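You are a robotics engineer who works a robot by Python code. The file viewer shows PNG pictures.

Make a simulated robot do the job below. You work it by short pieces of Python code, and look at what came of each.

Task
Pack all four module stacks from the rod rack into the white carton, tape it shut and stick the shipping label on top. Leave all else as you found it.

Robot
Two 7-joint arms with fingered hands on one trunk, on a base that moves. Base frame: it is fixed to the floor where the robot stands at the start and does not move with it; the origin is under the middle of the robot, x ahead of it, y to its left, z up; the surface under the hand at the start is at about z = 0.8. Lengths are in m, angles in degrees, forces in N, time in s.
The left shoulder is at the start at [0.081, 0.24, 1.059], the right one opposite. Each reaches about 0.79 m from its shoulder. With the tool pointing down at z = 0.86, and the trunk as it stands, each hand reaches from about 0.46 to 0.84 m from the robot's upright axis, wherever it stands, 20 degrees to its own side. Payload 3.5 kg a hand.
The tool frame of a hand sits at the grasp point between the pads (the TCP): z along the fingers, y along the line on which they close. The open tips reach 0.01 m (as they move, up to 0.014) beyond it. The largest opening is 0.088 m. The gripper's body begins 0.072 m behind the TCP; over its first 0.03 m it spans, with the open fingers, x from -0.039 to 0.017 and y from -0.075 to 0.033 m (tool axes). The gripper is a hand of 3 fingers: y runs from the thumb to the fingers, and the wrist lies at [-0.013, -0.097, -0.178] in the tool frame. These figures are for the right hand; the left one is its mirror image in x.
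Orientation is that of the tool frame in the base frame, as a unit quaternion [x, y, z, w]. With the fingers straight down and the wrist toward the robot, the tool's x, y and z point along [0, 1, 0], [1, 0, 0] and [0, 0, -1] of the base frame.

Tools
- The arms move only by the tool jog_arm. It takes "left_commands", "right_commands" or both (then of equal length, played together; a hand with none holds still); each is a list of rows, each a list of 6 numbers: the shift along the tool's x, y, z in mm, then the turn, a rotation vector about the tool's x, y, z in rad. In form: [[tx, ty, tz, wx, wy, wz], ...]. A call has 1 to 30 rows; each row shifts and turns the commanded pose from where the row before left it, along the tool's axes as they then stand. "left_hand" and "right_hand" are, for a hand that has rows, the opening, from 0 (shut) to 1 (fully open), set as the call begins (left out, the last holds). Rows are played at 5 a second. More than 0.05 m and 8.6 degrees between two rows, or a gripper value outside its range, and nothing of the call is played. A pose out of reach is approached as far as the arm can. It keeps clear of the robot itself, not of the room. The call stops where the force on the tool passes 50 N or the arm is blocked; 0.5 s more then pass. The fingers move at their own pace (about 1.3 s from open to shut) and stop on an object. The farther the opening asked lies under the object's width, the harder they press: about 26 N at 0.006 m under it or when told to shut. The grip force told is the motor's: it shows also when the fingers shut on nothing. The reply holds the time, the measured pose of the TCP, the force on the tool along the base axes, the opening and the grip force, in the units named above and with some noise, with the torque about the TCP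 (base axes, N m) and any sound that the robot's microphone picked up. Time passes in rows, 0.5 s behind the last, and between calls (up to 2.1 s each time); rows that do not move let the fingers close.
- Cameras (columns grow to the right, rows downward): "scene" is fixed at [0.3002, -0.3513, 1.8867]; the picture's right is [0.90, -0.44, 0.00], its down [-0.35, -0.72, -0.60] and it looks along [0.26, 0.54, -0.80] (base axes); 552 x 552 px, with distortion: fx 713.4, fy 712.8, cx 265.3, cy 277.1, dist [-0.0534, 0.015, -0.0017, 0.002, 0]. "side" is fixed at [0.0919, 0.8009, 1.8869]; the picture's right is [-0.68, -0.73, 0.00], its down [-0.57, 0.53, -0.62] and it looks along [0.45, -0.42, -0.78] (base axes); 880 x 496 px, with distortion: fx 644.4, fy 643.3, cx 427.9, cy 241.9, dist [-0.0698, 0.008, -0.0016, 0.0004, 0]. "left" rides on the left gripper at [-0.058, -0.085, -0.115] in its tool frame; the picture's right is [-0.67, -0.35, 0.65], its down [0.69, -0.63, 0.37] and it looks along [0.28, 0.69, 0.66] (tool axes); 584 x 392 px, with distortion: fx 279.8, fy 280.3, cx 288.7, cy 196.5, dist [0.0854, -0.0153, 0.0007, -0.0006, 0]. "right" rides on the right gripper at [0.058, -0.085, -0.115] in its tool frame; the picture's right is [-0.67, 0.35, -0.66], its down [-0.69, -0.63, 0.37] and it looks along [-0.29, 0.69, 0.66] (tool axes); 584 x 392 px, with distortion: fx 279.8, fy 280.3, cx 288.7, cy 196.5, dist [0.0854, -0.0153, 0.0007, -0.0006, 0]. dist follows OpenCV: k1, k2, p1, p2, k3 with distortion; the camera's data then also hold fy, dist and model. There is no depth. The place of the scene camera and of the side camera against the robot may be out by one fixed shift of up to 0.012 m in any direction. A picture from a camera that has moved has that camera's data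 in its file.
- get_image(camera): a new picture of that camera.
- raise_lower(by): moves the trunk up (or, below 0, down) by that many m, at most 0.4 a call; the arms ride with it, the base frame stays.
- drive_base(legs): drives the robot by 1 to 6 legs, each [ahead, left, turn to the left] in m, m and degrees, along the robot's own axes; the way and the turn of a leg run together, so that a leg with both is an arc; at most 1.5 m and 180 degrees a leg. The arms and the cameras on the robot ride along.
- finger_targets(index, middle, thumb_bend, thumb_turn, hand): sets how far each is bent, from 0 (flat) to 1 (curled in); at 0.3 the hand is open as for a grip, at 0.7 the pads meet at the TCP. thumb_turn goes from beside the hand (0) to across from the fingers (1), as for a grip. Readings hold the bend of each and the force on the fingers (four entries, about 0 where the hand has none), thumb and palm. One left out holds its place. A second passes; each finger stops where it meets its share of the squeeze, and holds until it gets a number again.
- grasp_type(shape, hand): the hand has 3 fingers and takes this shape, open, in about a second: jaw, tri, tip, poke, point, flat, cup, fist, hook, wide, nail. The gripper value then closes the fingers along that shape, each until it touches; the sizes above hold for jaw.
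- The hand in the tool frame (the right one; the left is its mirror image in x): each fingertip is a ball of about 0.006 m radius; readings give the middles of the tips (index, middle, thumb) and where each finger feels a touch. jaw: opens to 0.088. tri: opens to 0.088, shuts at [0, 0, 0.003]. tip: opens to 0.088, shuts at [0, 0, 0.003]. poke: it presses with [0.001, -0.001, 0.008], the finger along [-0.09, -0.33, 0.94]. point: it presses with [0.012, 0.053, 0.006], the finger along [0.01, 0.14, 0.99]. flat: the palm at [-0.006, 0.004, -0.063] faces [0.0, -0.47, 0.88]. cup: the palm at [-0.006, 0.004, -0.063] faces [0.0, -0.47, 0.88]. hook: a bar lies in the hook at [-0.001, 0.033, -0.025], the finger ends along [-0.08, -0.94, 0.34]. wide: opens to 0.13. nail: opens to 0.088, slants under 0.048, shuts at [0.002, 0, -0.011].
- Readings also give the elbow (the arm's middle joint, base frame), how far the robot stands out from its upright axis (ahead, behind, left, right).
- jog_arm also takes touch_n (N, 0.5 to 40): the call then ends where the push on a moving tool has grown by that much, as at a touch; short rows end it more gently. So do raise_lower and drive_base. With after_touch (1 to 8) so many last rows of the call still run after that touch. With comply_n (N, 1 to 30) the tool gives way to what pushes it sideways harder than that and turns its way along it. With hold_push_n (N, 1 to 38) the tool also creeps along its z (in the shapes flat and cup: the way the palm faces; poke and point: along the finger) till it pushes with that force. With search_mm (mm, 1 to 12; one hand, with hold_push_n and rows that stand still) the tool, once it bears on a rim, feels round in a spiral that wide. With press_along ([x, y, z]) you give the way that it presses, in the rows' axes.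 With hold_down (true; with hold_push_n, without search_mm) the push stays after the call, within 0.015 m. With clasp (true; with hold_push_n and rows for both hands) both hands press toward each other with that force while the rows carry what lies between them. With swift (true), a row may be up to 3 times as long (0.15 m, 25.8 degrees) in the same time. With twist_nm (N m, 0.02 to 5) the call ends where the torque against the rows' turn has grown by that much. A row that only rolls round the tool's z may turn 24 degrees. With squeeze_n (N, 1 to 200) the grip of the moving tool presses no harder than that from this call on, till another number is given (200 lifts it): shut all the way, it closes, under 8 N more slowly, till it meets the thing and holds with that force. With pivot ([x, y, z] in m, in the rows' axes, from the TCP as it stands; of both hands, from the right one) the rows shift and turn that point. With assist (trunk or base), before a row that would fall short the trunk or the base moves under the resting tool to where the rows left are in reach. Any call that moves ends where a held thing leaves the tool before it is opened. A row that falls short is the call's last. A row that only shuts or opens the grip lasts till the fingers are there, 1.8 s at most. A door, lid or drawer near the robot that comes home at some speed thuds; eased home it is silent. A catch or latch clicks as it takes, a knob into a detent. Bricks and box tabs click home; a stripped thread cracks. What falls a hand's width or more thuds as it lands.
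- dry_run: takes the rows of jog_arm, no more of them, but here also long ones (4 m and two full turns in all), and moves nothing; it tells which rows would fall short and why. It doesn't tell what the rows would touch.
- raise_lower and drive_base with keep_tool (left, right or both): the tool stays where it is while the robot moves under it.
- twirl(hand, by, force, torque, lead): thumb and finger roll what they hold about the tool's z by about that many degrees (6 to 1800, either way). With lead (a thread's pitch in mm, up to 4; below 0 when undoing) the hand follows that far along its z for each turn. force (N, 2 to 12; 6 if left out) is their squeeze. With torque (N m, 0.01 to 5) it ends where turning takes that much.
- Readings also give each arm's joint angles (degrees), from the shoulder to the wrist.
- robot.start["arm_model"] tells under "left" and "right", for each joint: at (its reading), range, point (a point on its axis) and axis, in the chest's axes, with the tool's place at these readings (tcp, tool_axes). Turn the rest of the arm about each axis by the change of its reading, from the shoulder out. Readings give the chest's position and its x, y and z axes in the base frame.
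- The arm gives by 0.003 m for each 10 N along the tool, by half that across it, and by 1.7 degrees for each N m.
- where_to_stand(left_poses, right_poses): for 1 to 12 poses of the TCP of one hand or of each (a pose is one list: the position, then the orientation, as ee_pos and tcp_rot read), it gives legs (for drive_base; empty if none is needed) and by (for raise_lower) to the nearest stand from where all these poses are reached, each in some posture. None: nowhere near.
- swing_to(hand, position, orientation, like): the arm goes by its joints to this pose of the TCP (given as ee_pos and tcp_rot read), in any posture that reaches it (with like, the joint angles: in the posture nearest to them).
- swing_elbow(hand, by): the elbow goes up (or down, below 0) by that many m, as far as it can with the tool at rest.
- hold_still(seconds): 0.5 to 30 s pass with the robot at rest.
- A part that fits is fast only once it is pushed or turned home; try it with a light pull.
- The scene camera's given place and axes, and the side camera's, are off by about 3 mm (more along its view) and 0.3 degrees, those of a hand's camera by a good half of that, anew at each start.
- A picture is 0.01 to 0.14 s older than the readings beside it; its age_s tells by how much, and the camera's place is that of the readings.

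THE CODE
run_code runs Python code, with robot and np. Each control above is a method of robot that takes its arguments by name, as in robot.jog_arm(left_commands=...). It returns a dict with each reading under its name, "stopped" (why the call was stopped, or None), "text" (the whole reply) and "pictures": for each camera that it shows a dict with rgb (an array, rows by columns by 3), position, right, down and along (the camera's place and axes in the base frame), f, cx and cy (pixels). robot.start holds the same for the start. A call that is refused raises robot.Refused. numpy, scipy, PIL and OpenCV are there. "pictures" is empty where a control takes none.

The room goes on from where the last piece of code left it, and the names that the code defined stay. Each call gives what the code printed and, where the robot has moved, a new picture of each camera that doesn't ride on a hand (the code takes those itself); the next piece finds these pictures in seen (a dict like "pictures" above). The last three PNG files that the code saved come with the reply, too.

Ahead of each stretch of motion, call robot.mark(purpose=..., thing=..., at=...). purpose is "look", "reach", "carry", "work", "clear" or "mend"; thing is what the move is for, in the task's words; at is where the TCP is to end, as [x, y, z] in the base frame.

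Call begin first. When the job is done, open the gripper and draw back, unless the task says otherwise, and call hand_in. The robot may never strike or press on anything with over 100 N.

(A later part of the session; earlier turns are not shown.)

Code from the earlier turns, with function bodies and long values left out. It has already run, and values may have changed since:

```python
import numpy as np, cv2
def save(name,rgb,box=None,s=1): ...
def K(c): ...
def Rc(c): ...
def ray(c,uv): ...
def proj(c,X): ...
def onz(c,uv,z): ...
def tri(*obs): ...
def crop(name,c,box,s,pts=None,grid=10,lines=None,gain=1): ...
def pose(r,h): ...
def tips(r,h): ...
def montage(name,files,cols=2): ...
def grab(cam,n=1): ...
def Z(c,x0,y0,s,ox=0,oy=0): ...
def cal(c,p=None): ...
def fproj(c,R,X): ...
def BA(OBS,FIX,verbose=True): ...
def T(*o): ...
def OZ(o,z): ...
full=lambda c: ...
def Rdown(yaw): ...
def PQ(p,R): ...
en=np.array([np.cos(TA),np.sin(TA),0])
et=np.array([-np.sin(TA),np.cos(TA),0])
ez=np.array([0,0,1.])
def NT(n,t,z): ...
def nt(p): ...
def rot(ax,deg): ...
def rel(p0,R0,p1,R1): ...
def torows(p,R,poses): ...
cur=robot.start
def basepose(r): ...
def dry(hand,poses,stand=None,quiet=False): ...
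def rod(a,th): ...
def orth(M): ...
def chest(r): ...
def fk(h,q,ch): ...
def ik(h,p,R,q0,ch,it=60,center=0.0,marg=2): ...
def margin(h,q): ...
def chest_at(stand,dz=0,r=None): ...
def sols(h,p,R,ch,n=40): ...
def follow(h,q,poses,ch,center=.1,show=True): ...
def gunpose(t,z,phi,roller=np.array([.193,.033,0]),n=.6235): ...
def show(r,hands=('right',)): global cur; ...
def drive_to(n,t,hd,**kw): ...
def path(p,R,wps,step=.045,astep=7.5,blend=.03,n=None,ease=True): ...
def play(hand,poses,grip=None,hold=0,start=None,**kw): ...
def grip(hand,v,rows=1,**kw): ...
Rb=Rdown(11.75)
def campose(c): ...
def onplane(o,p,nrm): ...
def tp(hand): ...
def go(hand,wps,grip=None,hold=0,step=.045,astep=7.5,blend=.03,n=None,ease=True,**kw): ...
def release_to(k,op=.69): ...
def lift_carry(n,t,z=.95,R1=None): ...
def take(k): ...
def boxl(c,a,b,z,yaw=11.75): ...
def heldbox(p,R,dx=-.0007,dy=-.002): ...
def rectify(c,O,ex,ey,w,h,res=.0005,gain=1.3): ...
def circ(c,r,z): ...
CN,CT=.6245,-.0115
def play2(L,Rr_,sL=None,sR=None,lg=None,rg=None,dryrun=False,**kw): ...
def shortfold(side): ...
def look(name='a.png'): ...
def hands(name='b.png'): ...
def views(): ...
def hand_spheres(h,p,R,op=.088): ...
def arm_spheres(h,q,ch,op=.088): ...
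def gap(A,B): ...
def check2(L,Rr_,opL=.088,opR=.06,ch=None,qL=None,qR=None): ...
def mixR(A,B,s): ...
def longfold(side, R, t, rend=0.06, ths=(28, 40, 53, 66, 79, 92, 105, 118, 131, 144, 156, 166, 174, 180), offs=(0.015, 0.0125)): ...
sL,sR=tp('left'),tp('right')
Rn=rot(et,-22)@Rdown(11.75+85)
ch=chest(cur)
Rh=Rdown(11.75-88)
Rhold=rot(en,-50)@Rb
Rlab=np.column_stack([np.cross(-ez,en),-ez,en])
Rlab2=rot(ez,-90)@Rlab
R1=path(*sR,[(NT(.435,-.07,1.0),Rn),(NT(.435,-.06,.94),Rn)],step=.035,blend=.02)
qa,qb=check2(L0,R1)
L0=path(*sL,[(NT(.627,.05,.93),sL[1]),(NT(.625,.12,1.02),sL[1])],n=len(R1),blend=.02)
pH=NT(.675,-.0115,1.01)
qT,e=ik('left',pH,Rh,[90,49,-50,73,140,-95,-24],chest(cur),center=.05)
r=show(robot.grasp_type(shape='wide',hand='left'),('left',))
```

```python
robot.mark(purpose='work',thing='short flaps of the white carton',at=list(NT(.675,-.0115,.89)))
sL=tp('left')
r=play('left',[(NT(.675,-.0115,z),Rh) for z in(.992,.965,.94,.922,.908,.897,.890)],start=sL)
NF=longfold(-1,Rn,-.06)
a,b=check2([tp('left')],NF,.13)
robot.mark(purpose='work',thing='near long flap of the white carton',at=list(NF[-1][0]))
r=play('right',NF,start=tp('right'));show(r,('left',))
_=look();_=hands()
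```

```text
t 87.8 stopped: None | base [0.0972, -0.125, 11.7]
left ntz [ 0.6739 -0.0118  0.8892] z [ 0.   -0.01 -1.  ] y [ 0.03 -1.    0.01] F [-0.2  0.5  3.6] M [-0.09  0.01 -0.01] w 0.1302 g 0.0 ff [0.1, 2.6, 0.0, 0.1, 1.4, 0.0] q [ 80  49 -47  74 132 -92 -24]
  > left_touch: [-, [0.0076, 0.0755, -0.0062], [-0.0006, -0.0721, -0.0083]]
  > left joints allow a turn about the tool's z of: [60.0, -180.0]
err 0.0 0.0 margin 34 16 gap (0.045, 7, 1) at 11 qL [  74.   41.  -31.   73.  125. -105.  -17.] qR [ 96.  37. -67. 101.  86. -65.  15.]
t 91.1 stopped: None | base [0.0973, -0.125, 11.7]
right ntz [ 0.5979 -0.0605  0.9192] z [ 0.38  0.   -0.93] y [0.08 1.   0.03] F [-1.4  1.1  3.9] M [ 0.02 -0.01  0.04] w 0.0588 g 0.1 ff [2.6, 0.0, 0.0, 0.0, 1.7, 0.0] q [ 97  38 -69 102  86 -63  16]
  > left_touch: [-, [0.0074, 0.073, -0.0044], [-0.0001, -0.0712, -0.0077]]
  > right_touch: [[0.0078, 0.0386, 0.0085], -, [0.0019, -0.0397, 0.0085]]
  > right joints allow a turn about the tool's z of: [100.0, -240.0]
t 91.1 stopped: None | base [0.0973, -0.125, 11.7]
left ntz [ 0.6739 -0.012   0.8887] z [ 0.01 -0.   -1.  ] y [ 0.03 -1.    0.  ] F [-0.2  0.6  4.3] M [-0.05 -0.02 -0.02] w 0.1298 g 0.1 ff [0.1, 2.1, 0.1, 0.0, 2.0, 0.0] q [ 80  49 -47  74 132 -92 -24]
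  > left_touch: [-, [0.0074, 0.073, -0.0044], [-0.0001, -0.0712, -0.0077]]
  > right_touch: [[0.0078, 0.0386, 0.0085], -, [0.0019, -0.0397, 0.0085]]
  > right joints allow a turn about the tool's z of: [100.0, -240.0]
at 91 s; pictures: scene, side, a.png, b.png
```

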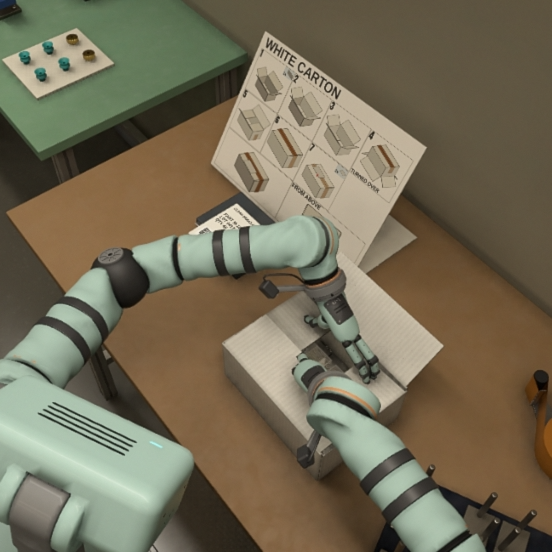

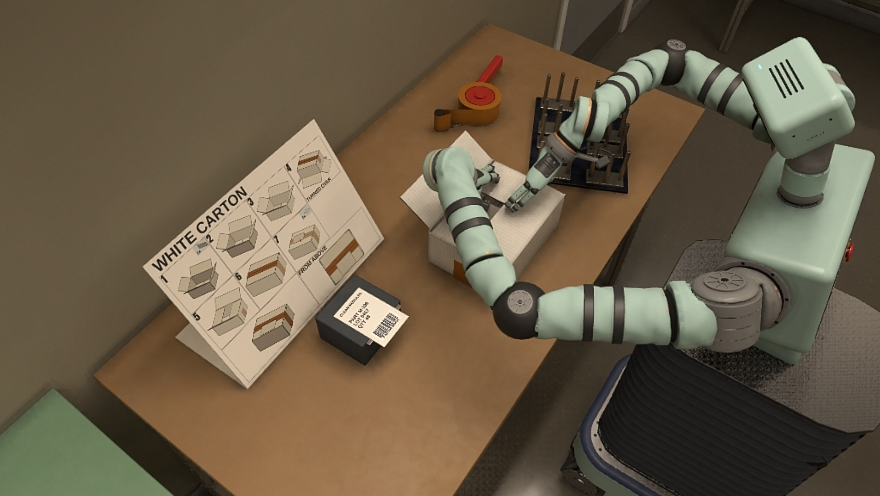

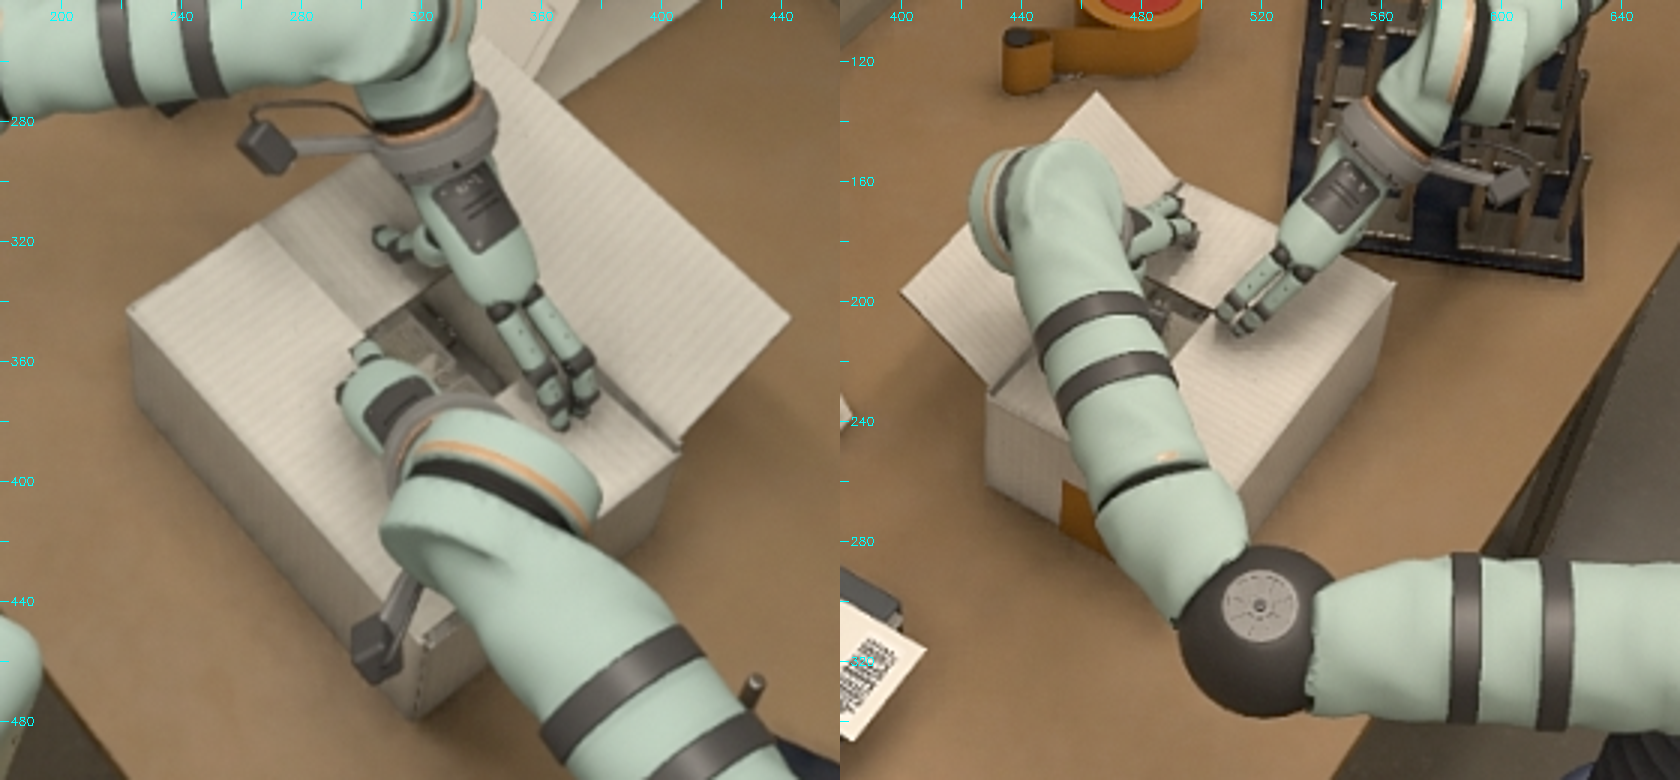

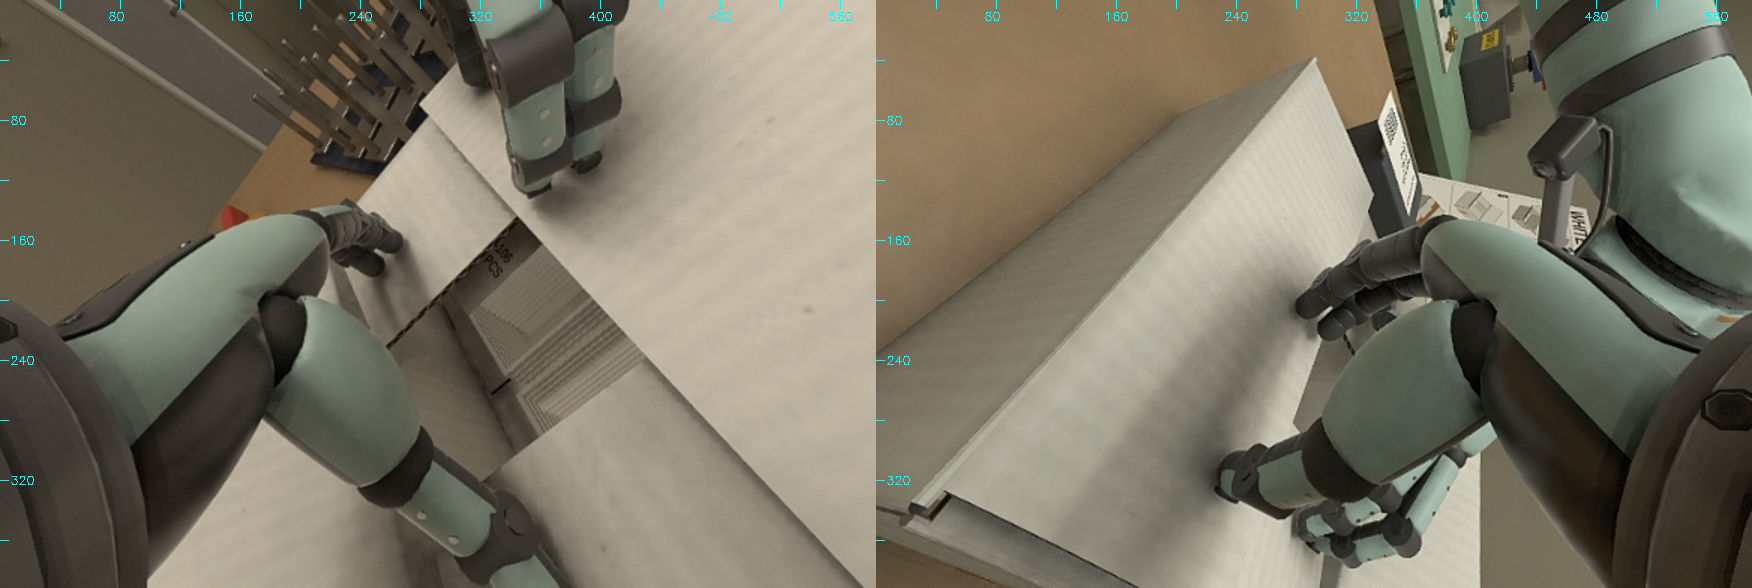

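```python
p,R=tp('right')
r=play('right',[(p-[0,0,d],R) for d in(.002,.004,.006,.008)],start=(p,R),touch_n=4)
print(nt(tp('right')[0]),nt(tips(cur,'right')))
Rhold=rot(et,-5)@rot(en,-45)@Rb
tipsL=np.array([[-.005,.036,.003],[.009,.036,.003],[0,-.036,.003]]);print(nt(tipsL@Rhold.T))
fo=Rhold@tipsL[1]
def farfold(t=.08):
    out=[]
    for th,r in [(30,.080),(40,.072),(53,.068),(66,.066),(79,.065),(92,.064),(105,.062),(118,.060),(131,.057),(144,.054),(156,.052),(166,.050),(174,.049),(179,.049)]:
        a=np.radians(th);off=np.interp(th,[60,120],[.005,.0085])
        d=r*np.cos(a)+off*np.sin(a);z=r*np.sin(a)-off*np.cos(a)
        out.append((NT(CN+.085+d,t,.9045+z)-fo,Rhold))
    return out
FF=farfold();sL=tp('left')
pS=NT(CN+.085+.088,.08,.9045+.034)-fo
LA=path(*sL,[(sL[0]+[0,0,.05],sL[1]),(NT(.69,.02,.99),mixR(sL[1],Rhold,.2)),(pS+[0,0,.06],Rhold),(pS,Rhold)],step=.04,blend=.02)
print(len(LA));print(np.array([nt(p) for p,R in LA+FF]).round(3))
a,b=check2(LA+FF,[tp('right')],.07)
r=dry('left',LA[1::2]+[LA[-1]]+FF[1::2])
```

```text
t 92.6 stopped: stopped in row 4 (right hand): the force on the tool changed by as much as was asked; the commanded pose now lies on the row's line, as far along as the tool got | base [0.0972, -0.125, 11.7]
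right ntz [ 0.5993 -0.0599  0.9158] z [ 0.38 -0.   -0.93] y [0.08 1.   0.03] F [0.2 0.9 3.3] M [ 0.07 -0.01 -0.04] w 0.0379 g 13.9 ff [2.6, 0.0, 0.0, 0.0, 0.5, 0.0] q [ 97  38 -69 102  85 -63  16]
  > left_touch: [-, [0.0072, 0.0741, -0.0056], [0.0001, -0.0714, -0.008]]
  > right_touch: [[0.0073, 0.0266, 0.01], -, [0.0036, -0.0214, 0.0105]]
  > right joints allow a turn about the tool's z of: [100.0, -240.0]
  > stopped in row 4 (right hand): the force on the tool changed by as much as was asked; the commanded pose now lies on the row's line, as far along as the tool got
[ 0.5999 -0.0586  0.916 ] [[ 0.599  -0.0349  0.9122]
 [ 0.611  -0.0318  0.9183]
 [ 0.5973 -0.0787  0.9128]]
[[ 0.0357 -0.0056  0.0045]
 [ 0.0366  0.0043 -0.0053]
 [-0.0357 -0.0021 -0.0052]]
17
[[ 0.675 -0.013  0.912]
 [ 0.676 -0.01   0.944]
 [ 0.682  0.003  0.964]
 [ 0.688  0.015  0.983]
 [ 0.694  0.023  0.991]
 [ 0.701  0.029  0.992]
 [ 0.708  0.034  0.993]
 [ 0.714  0.039  0.995]
 [ 0.721  0.045  0.996]
 [ 0.728  0.05   0.997]
 [ 0.735  0.055  0.999]
 [ 0.741  0.06   1.   ]
 [ 0.748  0.066  1.001]
 [ 0.755  0.071  1.003]
 [ 0.76   0.075  0.996]
 [ 0.761  0.076  0.961]
 [ 0.761  0.076  0.944]
 [ 0.745  0.076  0.946]
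 [ 0.731  0.076  0.952]
 [ 0.718  0.076  0.961]
 [ 0.705  0.076  0.968]
 [ 0.691  0.076  0.972]
 [ 0.678  0.076  0.974]
 [ 0.664  0.076  0.972]
 [ 0.652  0.076  0.967]
 [ 0.642  0.076  0.958]
 [ 0.634  0.076  0.948]
 [ 0.629  0.076  0.939]
 [ 0.626  0.076  0.93 ]
 [ 0.625  0.076  0.923]
 [ 0.624  0.076  0.919]]
err 0.0 0.0 margin 29 43 gap (0.052, 7, 4) at 0 qL [ 33.  52.   1. 114.  92. -73.  66.] qR [ 95.  36. -66. 101.  85. -66.  15.]
every row is in reach
left fingertips at the last pose, as now bent (base frame): [[0.663, 0.22, 0.937], [0.663, 0.229, 0.927], [0.525, 0.196, 0.922]]
at 93 s; pictures: scene, side
```

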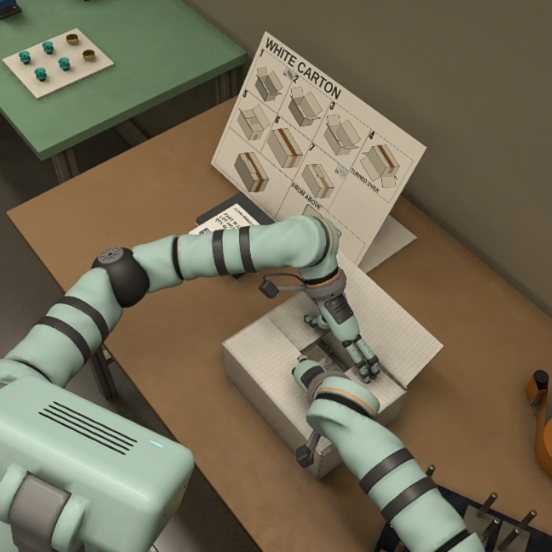

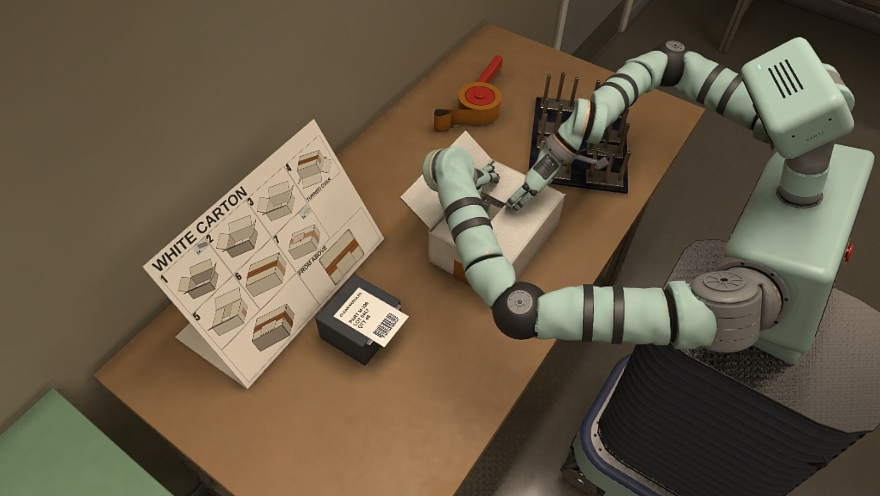

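```python
print(cur['text'])
r=robot.hold_still(seconds=.5);print(r['text']);cur=r
_=look();_=hands()
```

```text
time: 92.6
left_ee_pos: [0.6624, 0.125, 0.889]
left_tcp_rot: [0.993, 0.117, 0.001, 0.003]
left_force: [0.5, 0.5, 3.3]
left_moment: [0.02, 0.01, 0.04]
left_gripper_width: 0.13
left_grasp_force: 0.1
left_shape: wide
left_bend: [0.13, 0.15, 0.0, 1.0]
left_finger forces: [0.0, 2.0, 0.0, 0.1, 2.0, 0.0]
left_fingertips: [[-0.0048, 0.0698, -0.0115], [0.0089, 0.0714, -0.011], [0.0005, -0.0712, -0.0131]]
left_touch: [-, [0.0072, 0.0741, -0.0056], [0.0001, -0.0714, -0.008]]
left_joint angles: [80.3, 49.1, -47.3, 74.6, 131.4, -92.3, -23.6]
left_elbow: [0.3824, 0.3198, 1.0169]
right_ee_pos: [0.599, 0.0629, 0.9158]
right_tcp_rot: [-0.057, 0.98, 0.026, 0.191]
right_force: [0.0, 0.9, 3.3]
right_moment: [0.07, 0.0, -0.04]
right_gripper_width: 0.0379
right_grasp_force: 13.9
right_shape: jaw
right_bend: [0.52, 0.49, 0.58, 1.0]
right_finger forces: [2.6, 0.0, 0.0, 0.0, 0.5, 0.0]
right_fingertips: [[0.0038, 0.0248, 0.0031], [-0.0093, 0.029, 0.002], [0.0014, -0.019, 0.0021]]
right_touch: [[0.0073, 0.0266, 0.01], -, [0.0036, -0.0214, 0.0105]]
right_joint angles: [97.2, 37.6, -68.9, 102.2, 85.2, -63.3, 15.9]
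right_elbow: [0.5538, -0.3312, 1.0684]
right joints allow a turn about the tool's z of: [100.0, -240.0]
trunk travel left (down, up): [-0.149, 0.305]
robot x, y, heading: [0.0972, -0.125, 11.7]
stands out: [0.667, 0.254, 0.454, 0.348]
chest position: [0.148, -0.1147, 1.0662]
chest axes: [[0.9483, 0.1994, -0.2469], [-0.206, 0.9786, -0.0007], [0.2415, 0.0515, 0.969]]
stopped in row 4 (right hand): the force on the tool changed by as much as was asked; the commanded pose now lies on the row's line, as far along as the tool got
time: 93.1
left_ee_pos: [0.6624, 0.1248, 0.8892]
left_tcp_rot: [0.993, 0.117, 0.002, 0.003]
left_force: [1.4, 0.9, 3.6]
left_mean force: [0.77, 0.43, 3.84]
left_moment: [-0.06, 0.0, 0.0]
left_gripper_width: 0.1296
left_grasp_force: 0.0
left_shape: wide
left_bend: [0.13, 0.15, 0.0, 1.0]
left_finger forces: [0.1, 2.1, 0.0, 0.1, 1.5, 0.0]
left_fingertips: [[-0.0048, 0.0698, -0.0115], [0.0089, 0.0714, -0.011], [0.0005, -0.0712, -0.0131]]
left_touch: [-, [0.0067, 0.0739, -0.0051], [0.0004, -0.0708, -0.0079]]
left_joint angles: [80.3, 49.1, -47.3, 74.6, 131.4, -92.3, -23.6]
left_elbow: [0.3824, 0.3198, 1.0169]
right_ee_pos: [0.5991, 0.0624, 0.9158]
right_tcp_rot: [-0.057, 0.98, 0.026, 0.191]
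right_force: [-0.2, 0.5, 3.1]
right_mean force: [0.34, 0.16, 2.64]
right_moment: [0.0, -0.03, 0.0]
right_gripper_width: 0.043
right_grasp_force: 3.6
right_shape: jaw
right_bend: [0.49, 0.46, 0.54, 1.0]
right_finger forces: [1.2, 0.0, 0.0, 0.0, 2.1, 0.0]
right_fingertips: [[0.0051, 0.0294, 0.0029], [-0.0096, 0.0328, 0.0032], [0.0008, -0.0246, 0.0036]]
right_touch: [[0.0079, 0.0298, 0.0102], -, [0.0031, -0.0281, 0.0101]]
right_joint angles: [97.1, 37.7, -68.8, 102.2, 85.1, -63.2, 15.9]
right_elbow: [0.5542, -0.3327, 1.0729]
trunk travel left (down, up): [-0.149, 0.305]
robot x, y, heading: [0.0973, -0.125, 11.7]
stands out: [0.667, 0.254, 0.454, 0.349]
chest position: [0.148, -0.1149, 1.0663]
chest axes: [[0.9483, 0.1994, -0.2468], [-0.2059, 0.9786, -0.0005], [0.2414, 0.0513, 0.9691]]
at 93 s; pictures: scene, side, a.png, b.png
```

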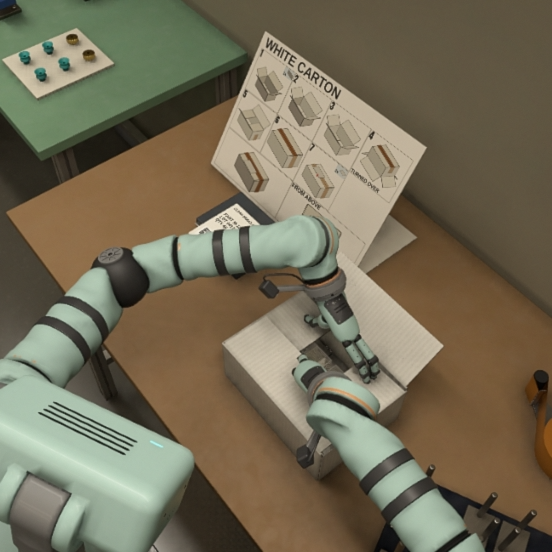

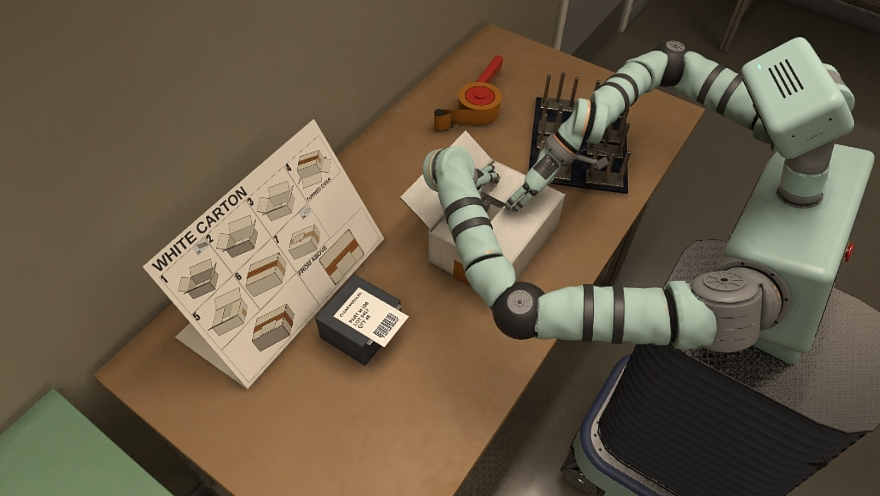

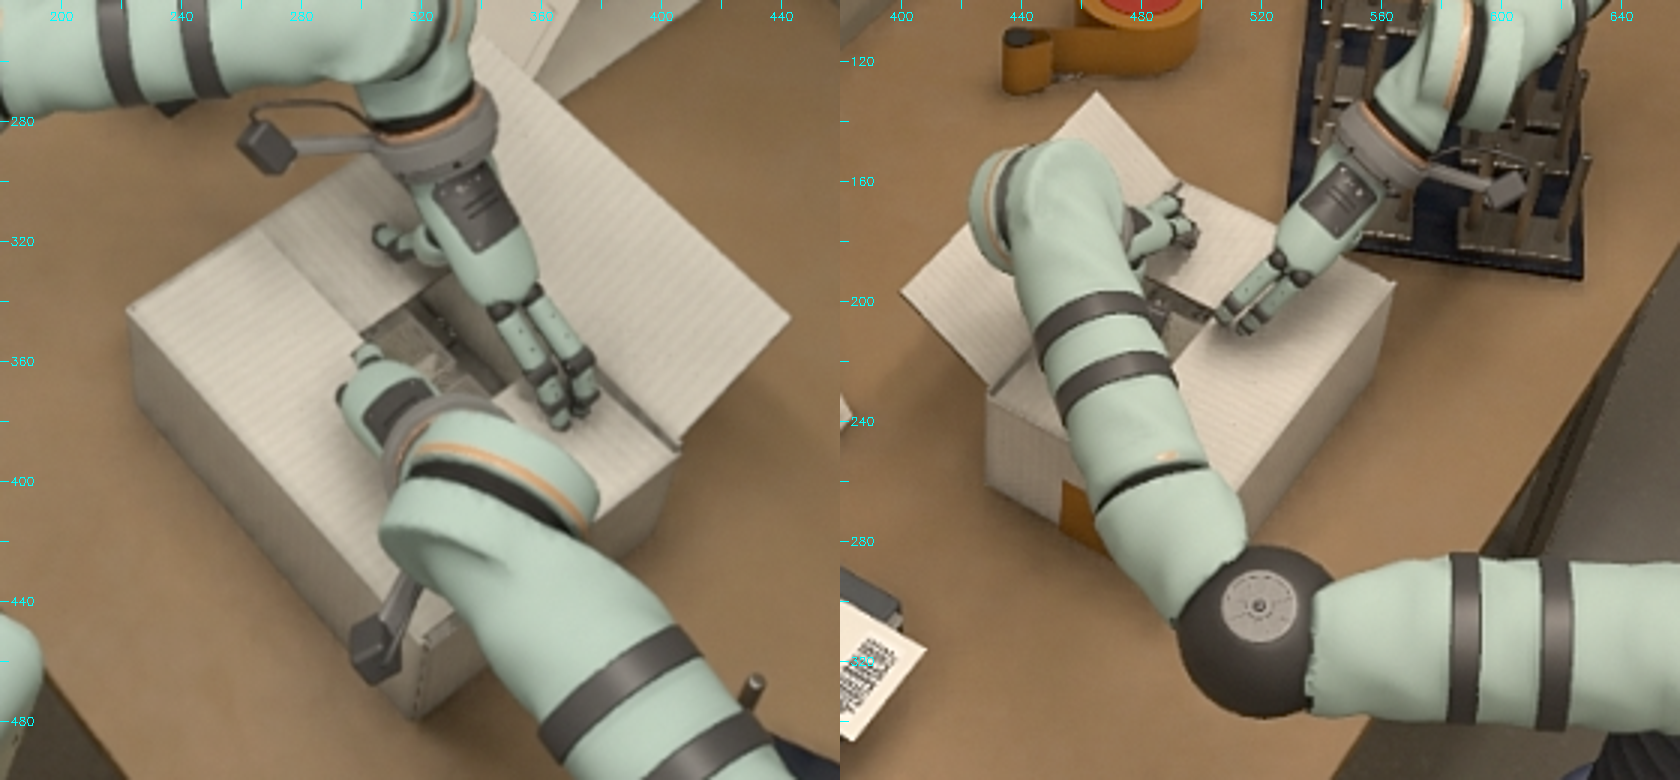

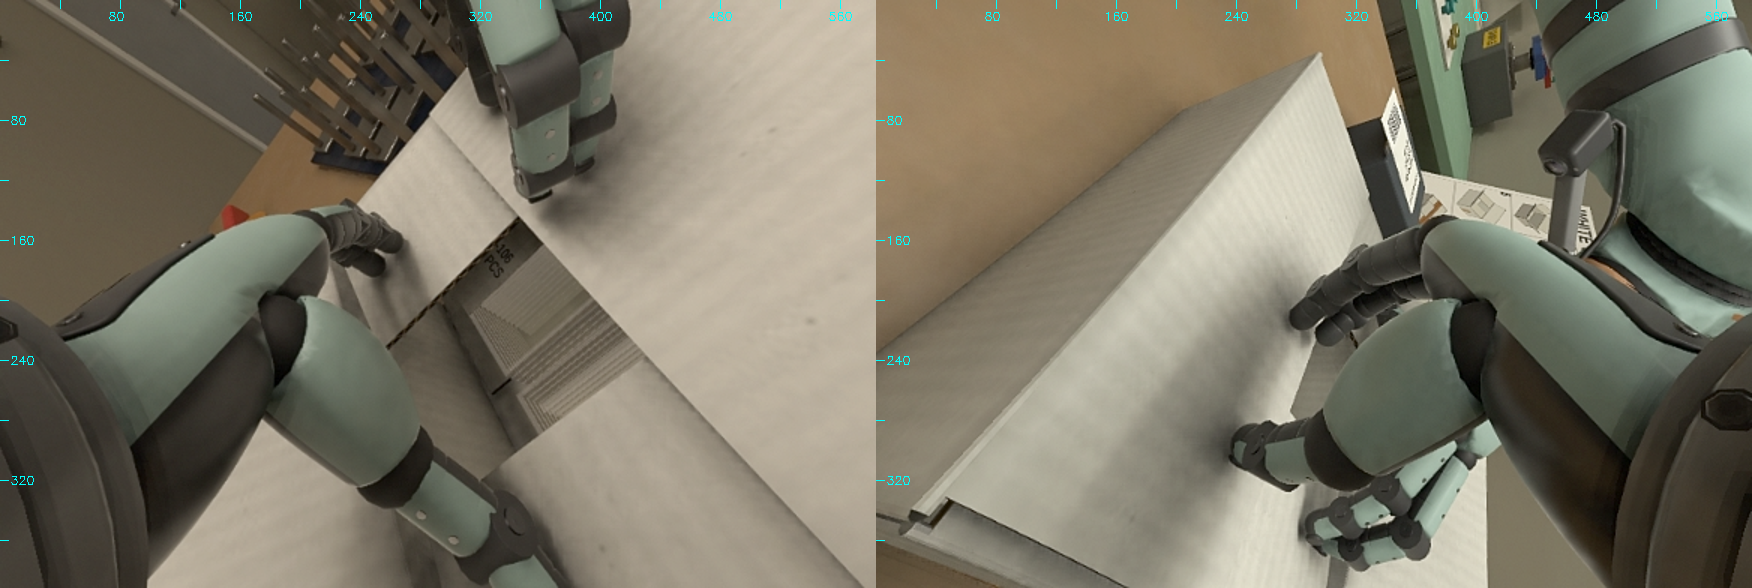

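```python
robot.mark(purpose='reach',thing='far long flap of the white carton',at=list(pS))
r=show(robot.finger_targets(index=.47,middle=.46,thumb_bend=.5,hand='right'))
sL,sR=tp('left'),tp('right')
LA=path(*sL,[(sL[0]+[0,0,.05],sL[1]),(NT(.69,.02,.99),mixR(sL[1],Rhold,.2)),(pS+[0,0,.06],Rhold)],step=.04,blend=.02)
r=play2(LA[:2],[(sR[0]-[0,0,.001],sR[1]),(sR[0]-[0,0,.002],sR[1])],sL,sR)
r=play('left',LA[2:],grip=.46,start=LA[1]);show(r)
print(r['left_bend'],r['left_fingertips'],r['right_mean force'] if 'right_mean force' in r else '')
_=look();_=hands()
```

```text
t 94.3 stopped: None | base [0.0972, -0.125, 11.7]
right ntz [ 0.5993 -0.0601  0.916 ] z [ 0.38 -0.   -0.93] y [0.08 1.   0.03] F [1.8 1.3 3.4] M [ 0.07 -0.01  0.02] w 0.0453 g 1.4 ff [2.4, 0.0, 0.0, 0.0, 1.3, 0.1] q [ 97  38 -69 102  85 -63  16]
  > left_mean force: [0.04, 0.75, 4.23]
  > left_touch: [-, [0.0074, 0.0754, -0.0061], [0.0, -0.0712, -0.0081]]
  > right_mean force: [0.41, 0.23, 3.59]
  > right_touch: [[0.0072, 0.0334, 0.0099], -, [0.0034, -0.0336, 0.01]]
t 95.9 stopped: None | base [0.0972, -0.125, 11.7]
left ntz [ 0.6798 -0.0057  0.9417] z [-0.01 -0.02 -1.  ] y [ 0.06 -1.    0.02] F [-1.2  0.2 -0.8] M [ 0.    0.01 -0.02] w 0.13 g 0.2 ff [0.0, 0.1, 0.1, 0.0, 0.1, 0.0] q [ 86  51 -47  73 137 -97 -19]
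right ntz [ 0.5992 -0.06    0.9162] z [ 0.38 -0.01 -0.93] y [0.08 1.   0.03] F [-0.2 -1.2  6.9] M [-0.13  0.04 -0.06] w 0.0484 g 3.6 ff [1.6, 0.0, 0.0, 0.0, 4.7, 0.0] q [ 97  38 -69 102  85 -63  16]
  > right_touch: [[0.0087, 0.0338, 0.0089], -, [0.0019, -0.035, 0.0105]]
  > left joints allow a turn about the tool's z of: [40.0, -180.0]
  > right joints allow a turn about the tool's z of: [100.0, -240.0]
t 99.0 stopped: None | base [0.0972, -0.125, 11.7]
left ntz [0.7611 0.0776 1.    ] z [ 0.06 -0.71 -0.71] y [ 1.   -0.01  0.09] F [-0.3 -0.6  0.1] M [-0.01  0.02  0.  ] w 0.0616 g 0.1 ff [0.0, 0.0, 0.0, 0.0, 0.1, 0.0] q [ 81  70 -52  79 119 -49  46]
  > right_touch: [[0.0068, 0.0319, 0.0101], -, [0.0036, -0.0348, 0.0097]]
  > left joints allow a turn about the tool's z of: [70.0, -100.0]
t 99.0 stopped: None | base [0.0972, -0.125, 11.7]
right ntz [ 0.5996 -0.0594  0.9162] z [ 0.38 -0.   -0.93] y [0.08 1.   0.03] F [0.5 0.8 6.9] M [ 0.03  0.01 -0.07] w 0.0459 g 2.7 ff [3.5, 0.0, 0.1, 0.1, 3.1, 0.0] q [ 97  38 -69 102  85 -63  16]
  > right_touch: [[0.0068, 0.0319, 0.0101], -, [0.0036, -0.0348, 0.0097]]
  > left joints allow a turn about the tool's z of: [70.0, -100.0]
[0.43, 0.43, 0.41, 0.99] [[-0.0053, 0.036, 0.0036], [0.0088, 0.0363, 0.0032], [0.0001, -0.0368, 0.003]]
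at 99 s; pictures: scene, side, a.png, b.png
```

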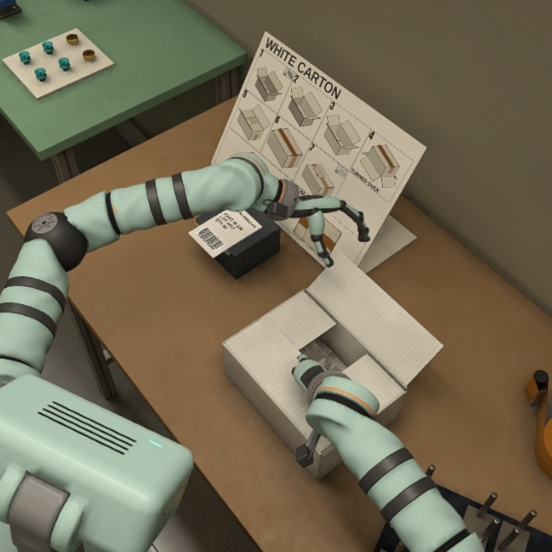

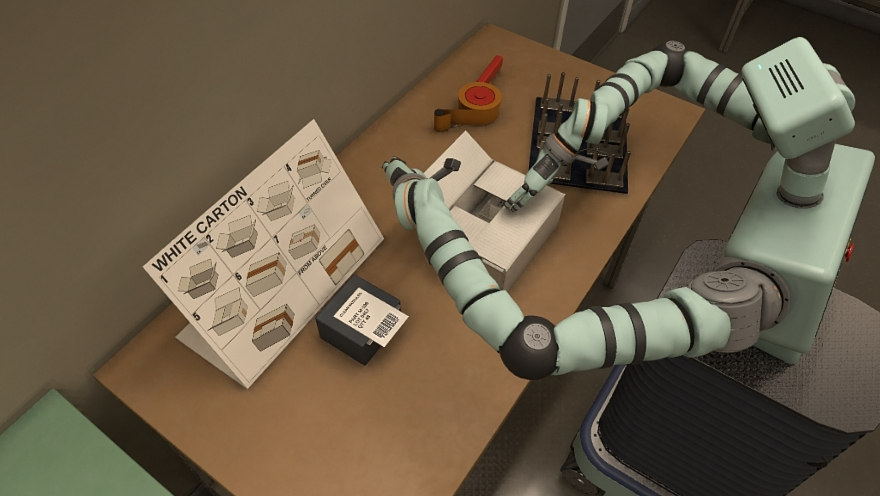

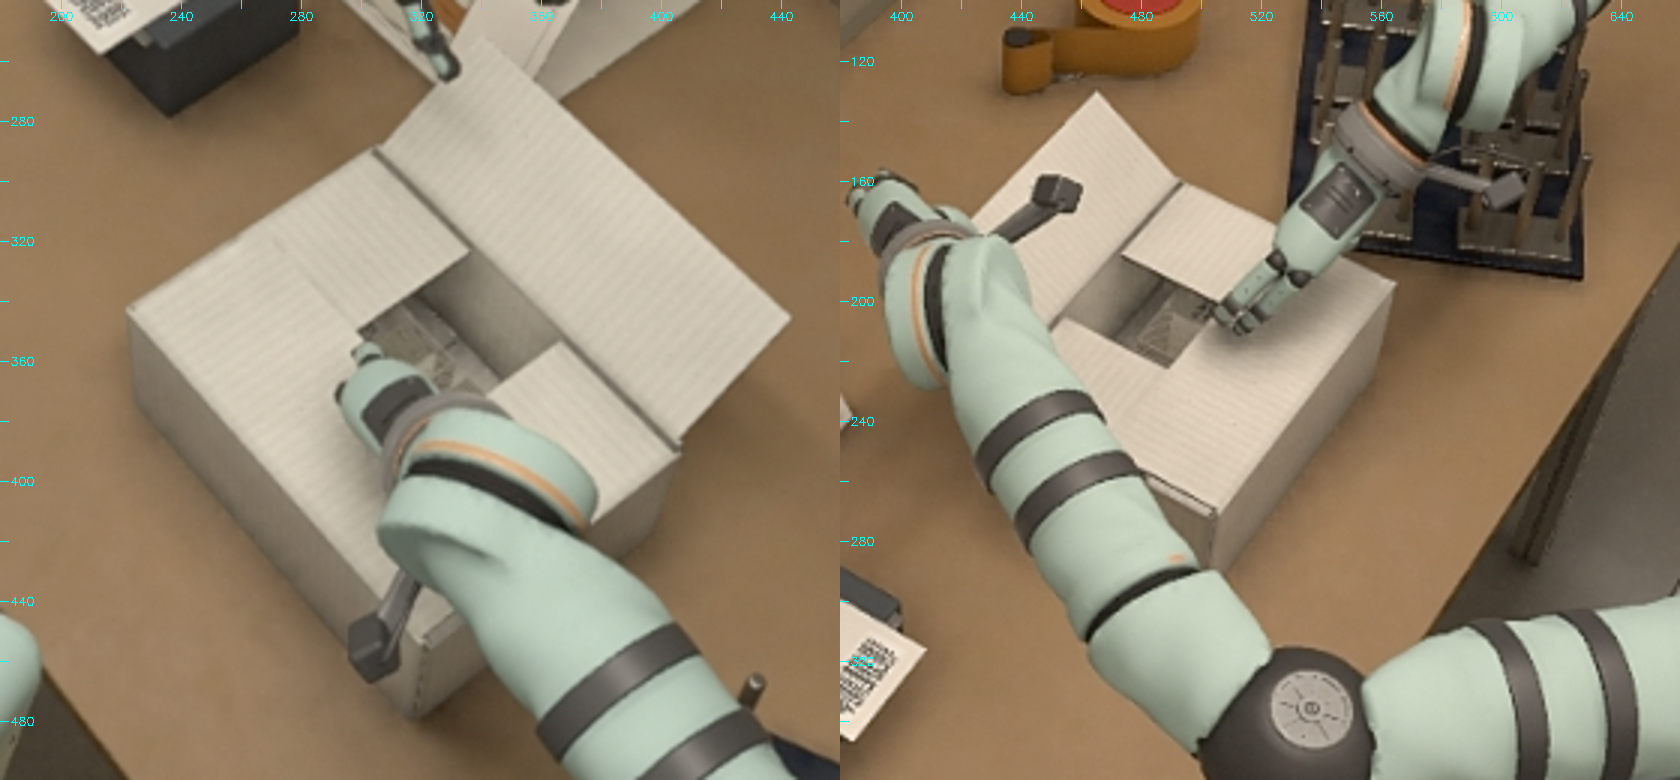

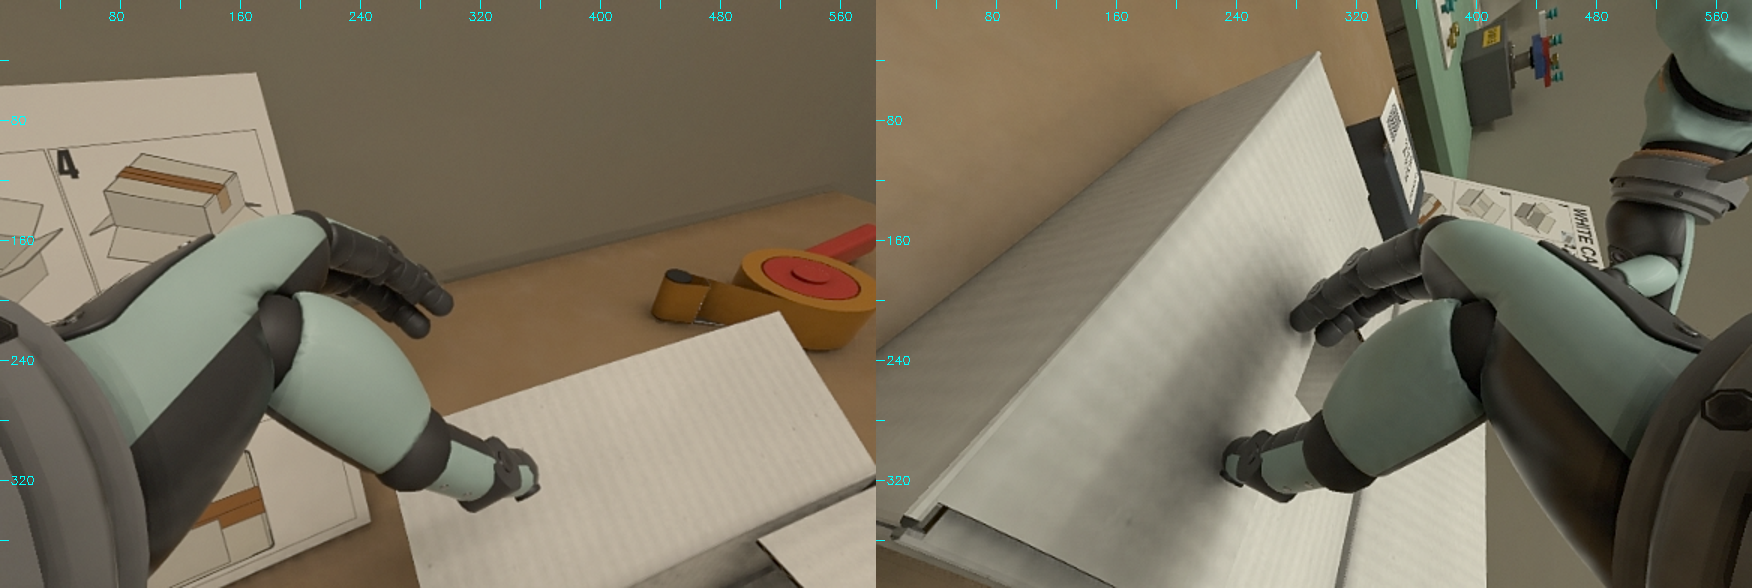

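```python
r=show(robot.finger_targets(index=.43,middle=.43,thumb_bend=.42,thumb_turn=1.0,hand='left'),('left',));print(r['left_fingertips'])
robot.mark(purpose='work',thing='far long flap of the white carton',at=list(FF[-1][0]))
sL=tp('left')
r=play('left',[(pS+[0,0,d],Rhold) for d in(.04,.016,.003)]+FF,start=sL);show(r)
print(nt(tips(r,'left')))
_=look();_=hands()
```

```text
t 99.8 stopped: None | base [0.0972, -0.125, 11.7]
left ntz [0.7611 0.0777 1.0001] z [ 0.06 -0.71 -0.71] y [ 1.   -0.01  0.09] F [0.1 1.1 0.5] M [-0.01  0.   -0.02] w 0.058 g 0.0 ff [0.0, 0.0, 0.1, 0.0, 0.0, 0.1] q [ 81  70 -52  79 119 -49  46]
  > left_mean force: [0.07, -0.03, 0.16]
  > right_mean force: [0.54, -0.36, 6.62]
  > right_touch: [[0.0067, 0.0327, 0.01], -, [0.0031, -0.0348, 0.0101]]
[[-0.0053, 0.036, 0.0036], [0.0088, 0.0363, 0.0032], [0.0001, -0.0368, 0.003]]
t 103.7 stopped: None | base [0.0972, -0.125, 11.7]
left ntz [0.6232 0.0753 0.9204] z [ 0.08 -0.71 -0.7 ] y [0.99 0.01 0.1 ] F [1.5 2.4 6.5] M [ 0.01 -0.31  0.09] w 0.0583 g 3.6 ff [0.1, 6.9, 0.0, 0.1, 0.0, 0.1] q [ 63  92 -56 117  91 -21  66]
  > left_touch: [-, [0.0094, 0.047, 0.0096], -]
  > right_touch: [[0.0092, 0.0404, 0.0091], -, [0.0016, -0.0358, 0.0101]]
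  > left joints allow a turn about the tool's z of: [0.0, -120.0]
t 103.7 stopped: None | base [0.0972, -0.125, 11.7]
right ntz [ 0.5982 -0.0578  0.9158] z [ 0.38 -0.01 -0.93] y [0.08 1.   0.03] F [-1.3  0.1  6.9] M [-0.03  0.04 -0.03] w 0.053 g 3.0 ff [2.3, 0.1, 0.0, 0.0, 3.8, 0.1] q [ 97  38 -69 102  86 -63  16]
  > left_touch: [-, [0.0094, 0.047, 0.0096], -]
  > right_touch: [[0.0092, 0.0404, 0.0091], -, [0.0016, -0.0358, 0.0101]]
  > left joints allow a turn about the tool's z of: [0.0, -120.0]
[[0.6589 0.0692 0.9253]
 [0.6687 0.0784 0.9183]
 [0.5868 0.073  0.9145]]
at 104 s; pictures: scene, side, a.png, b.png
```

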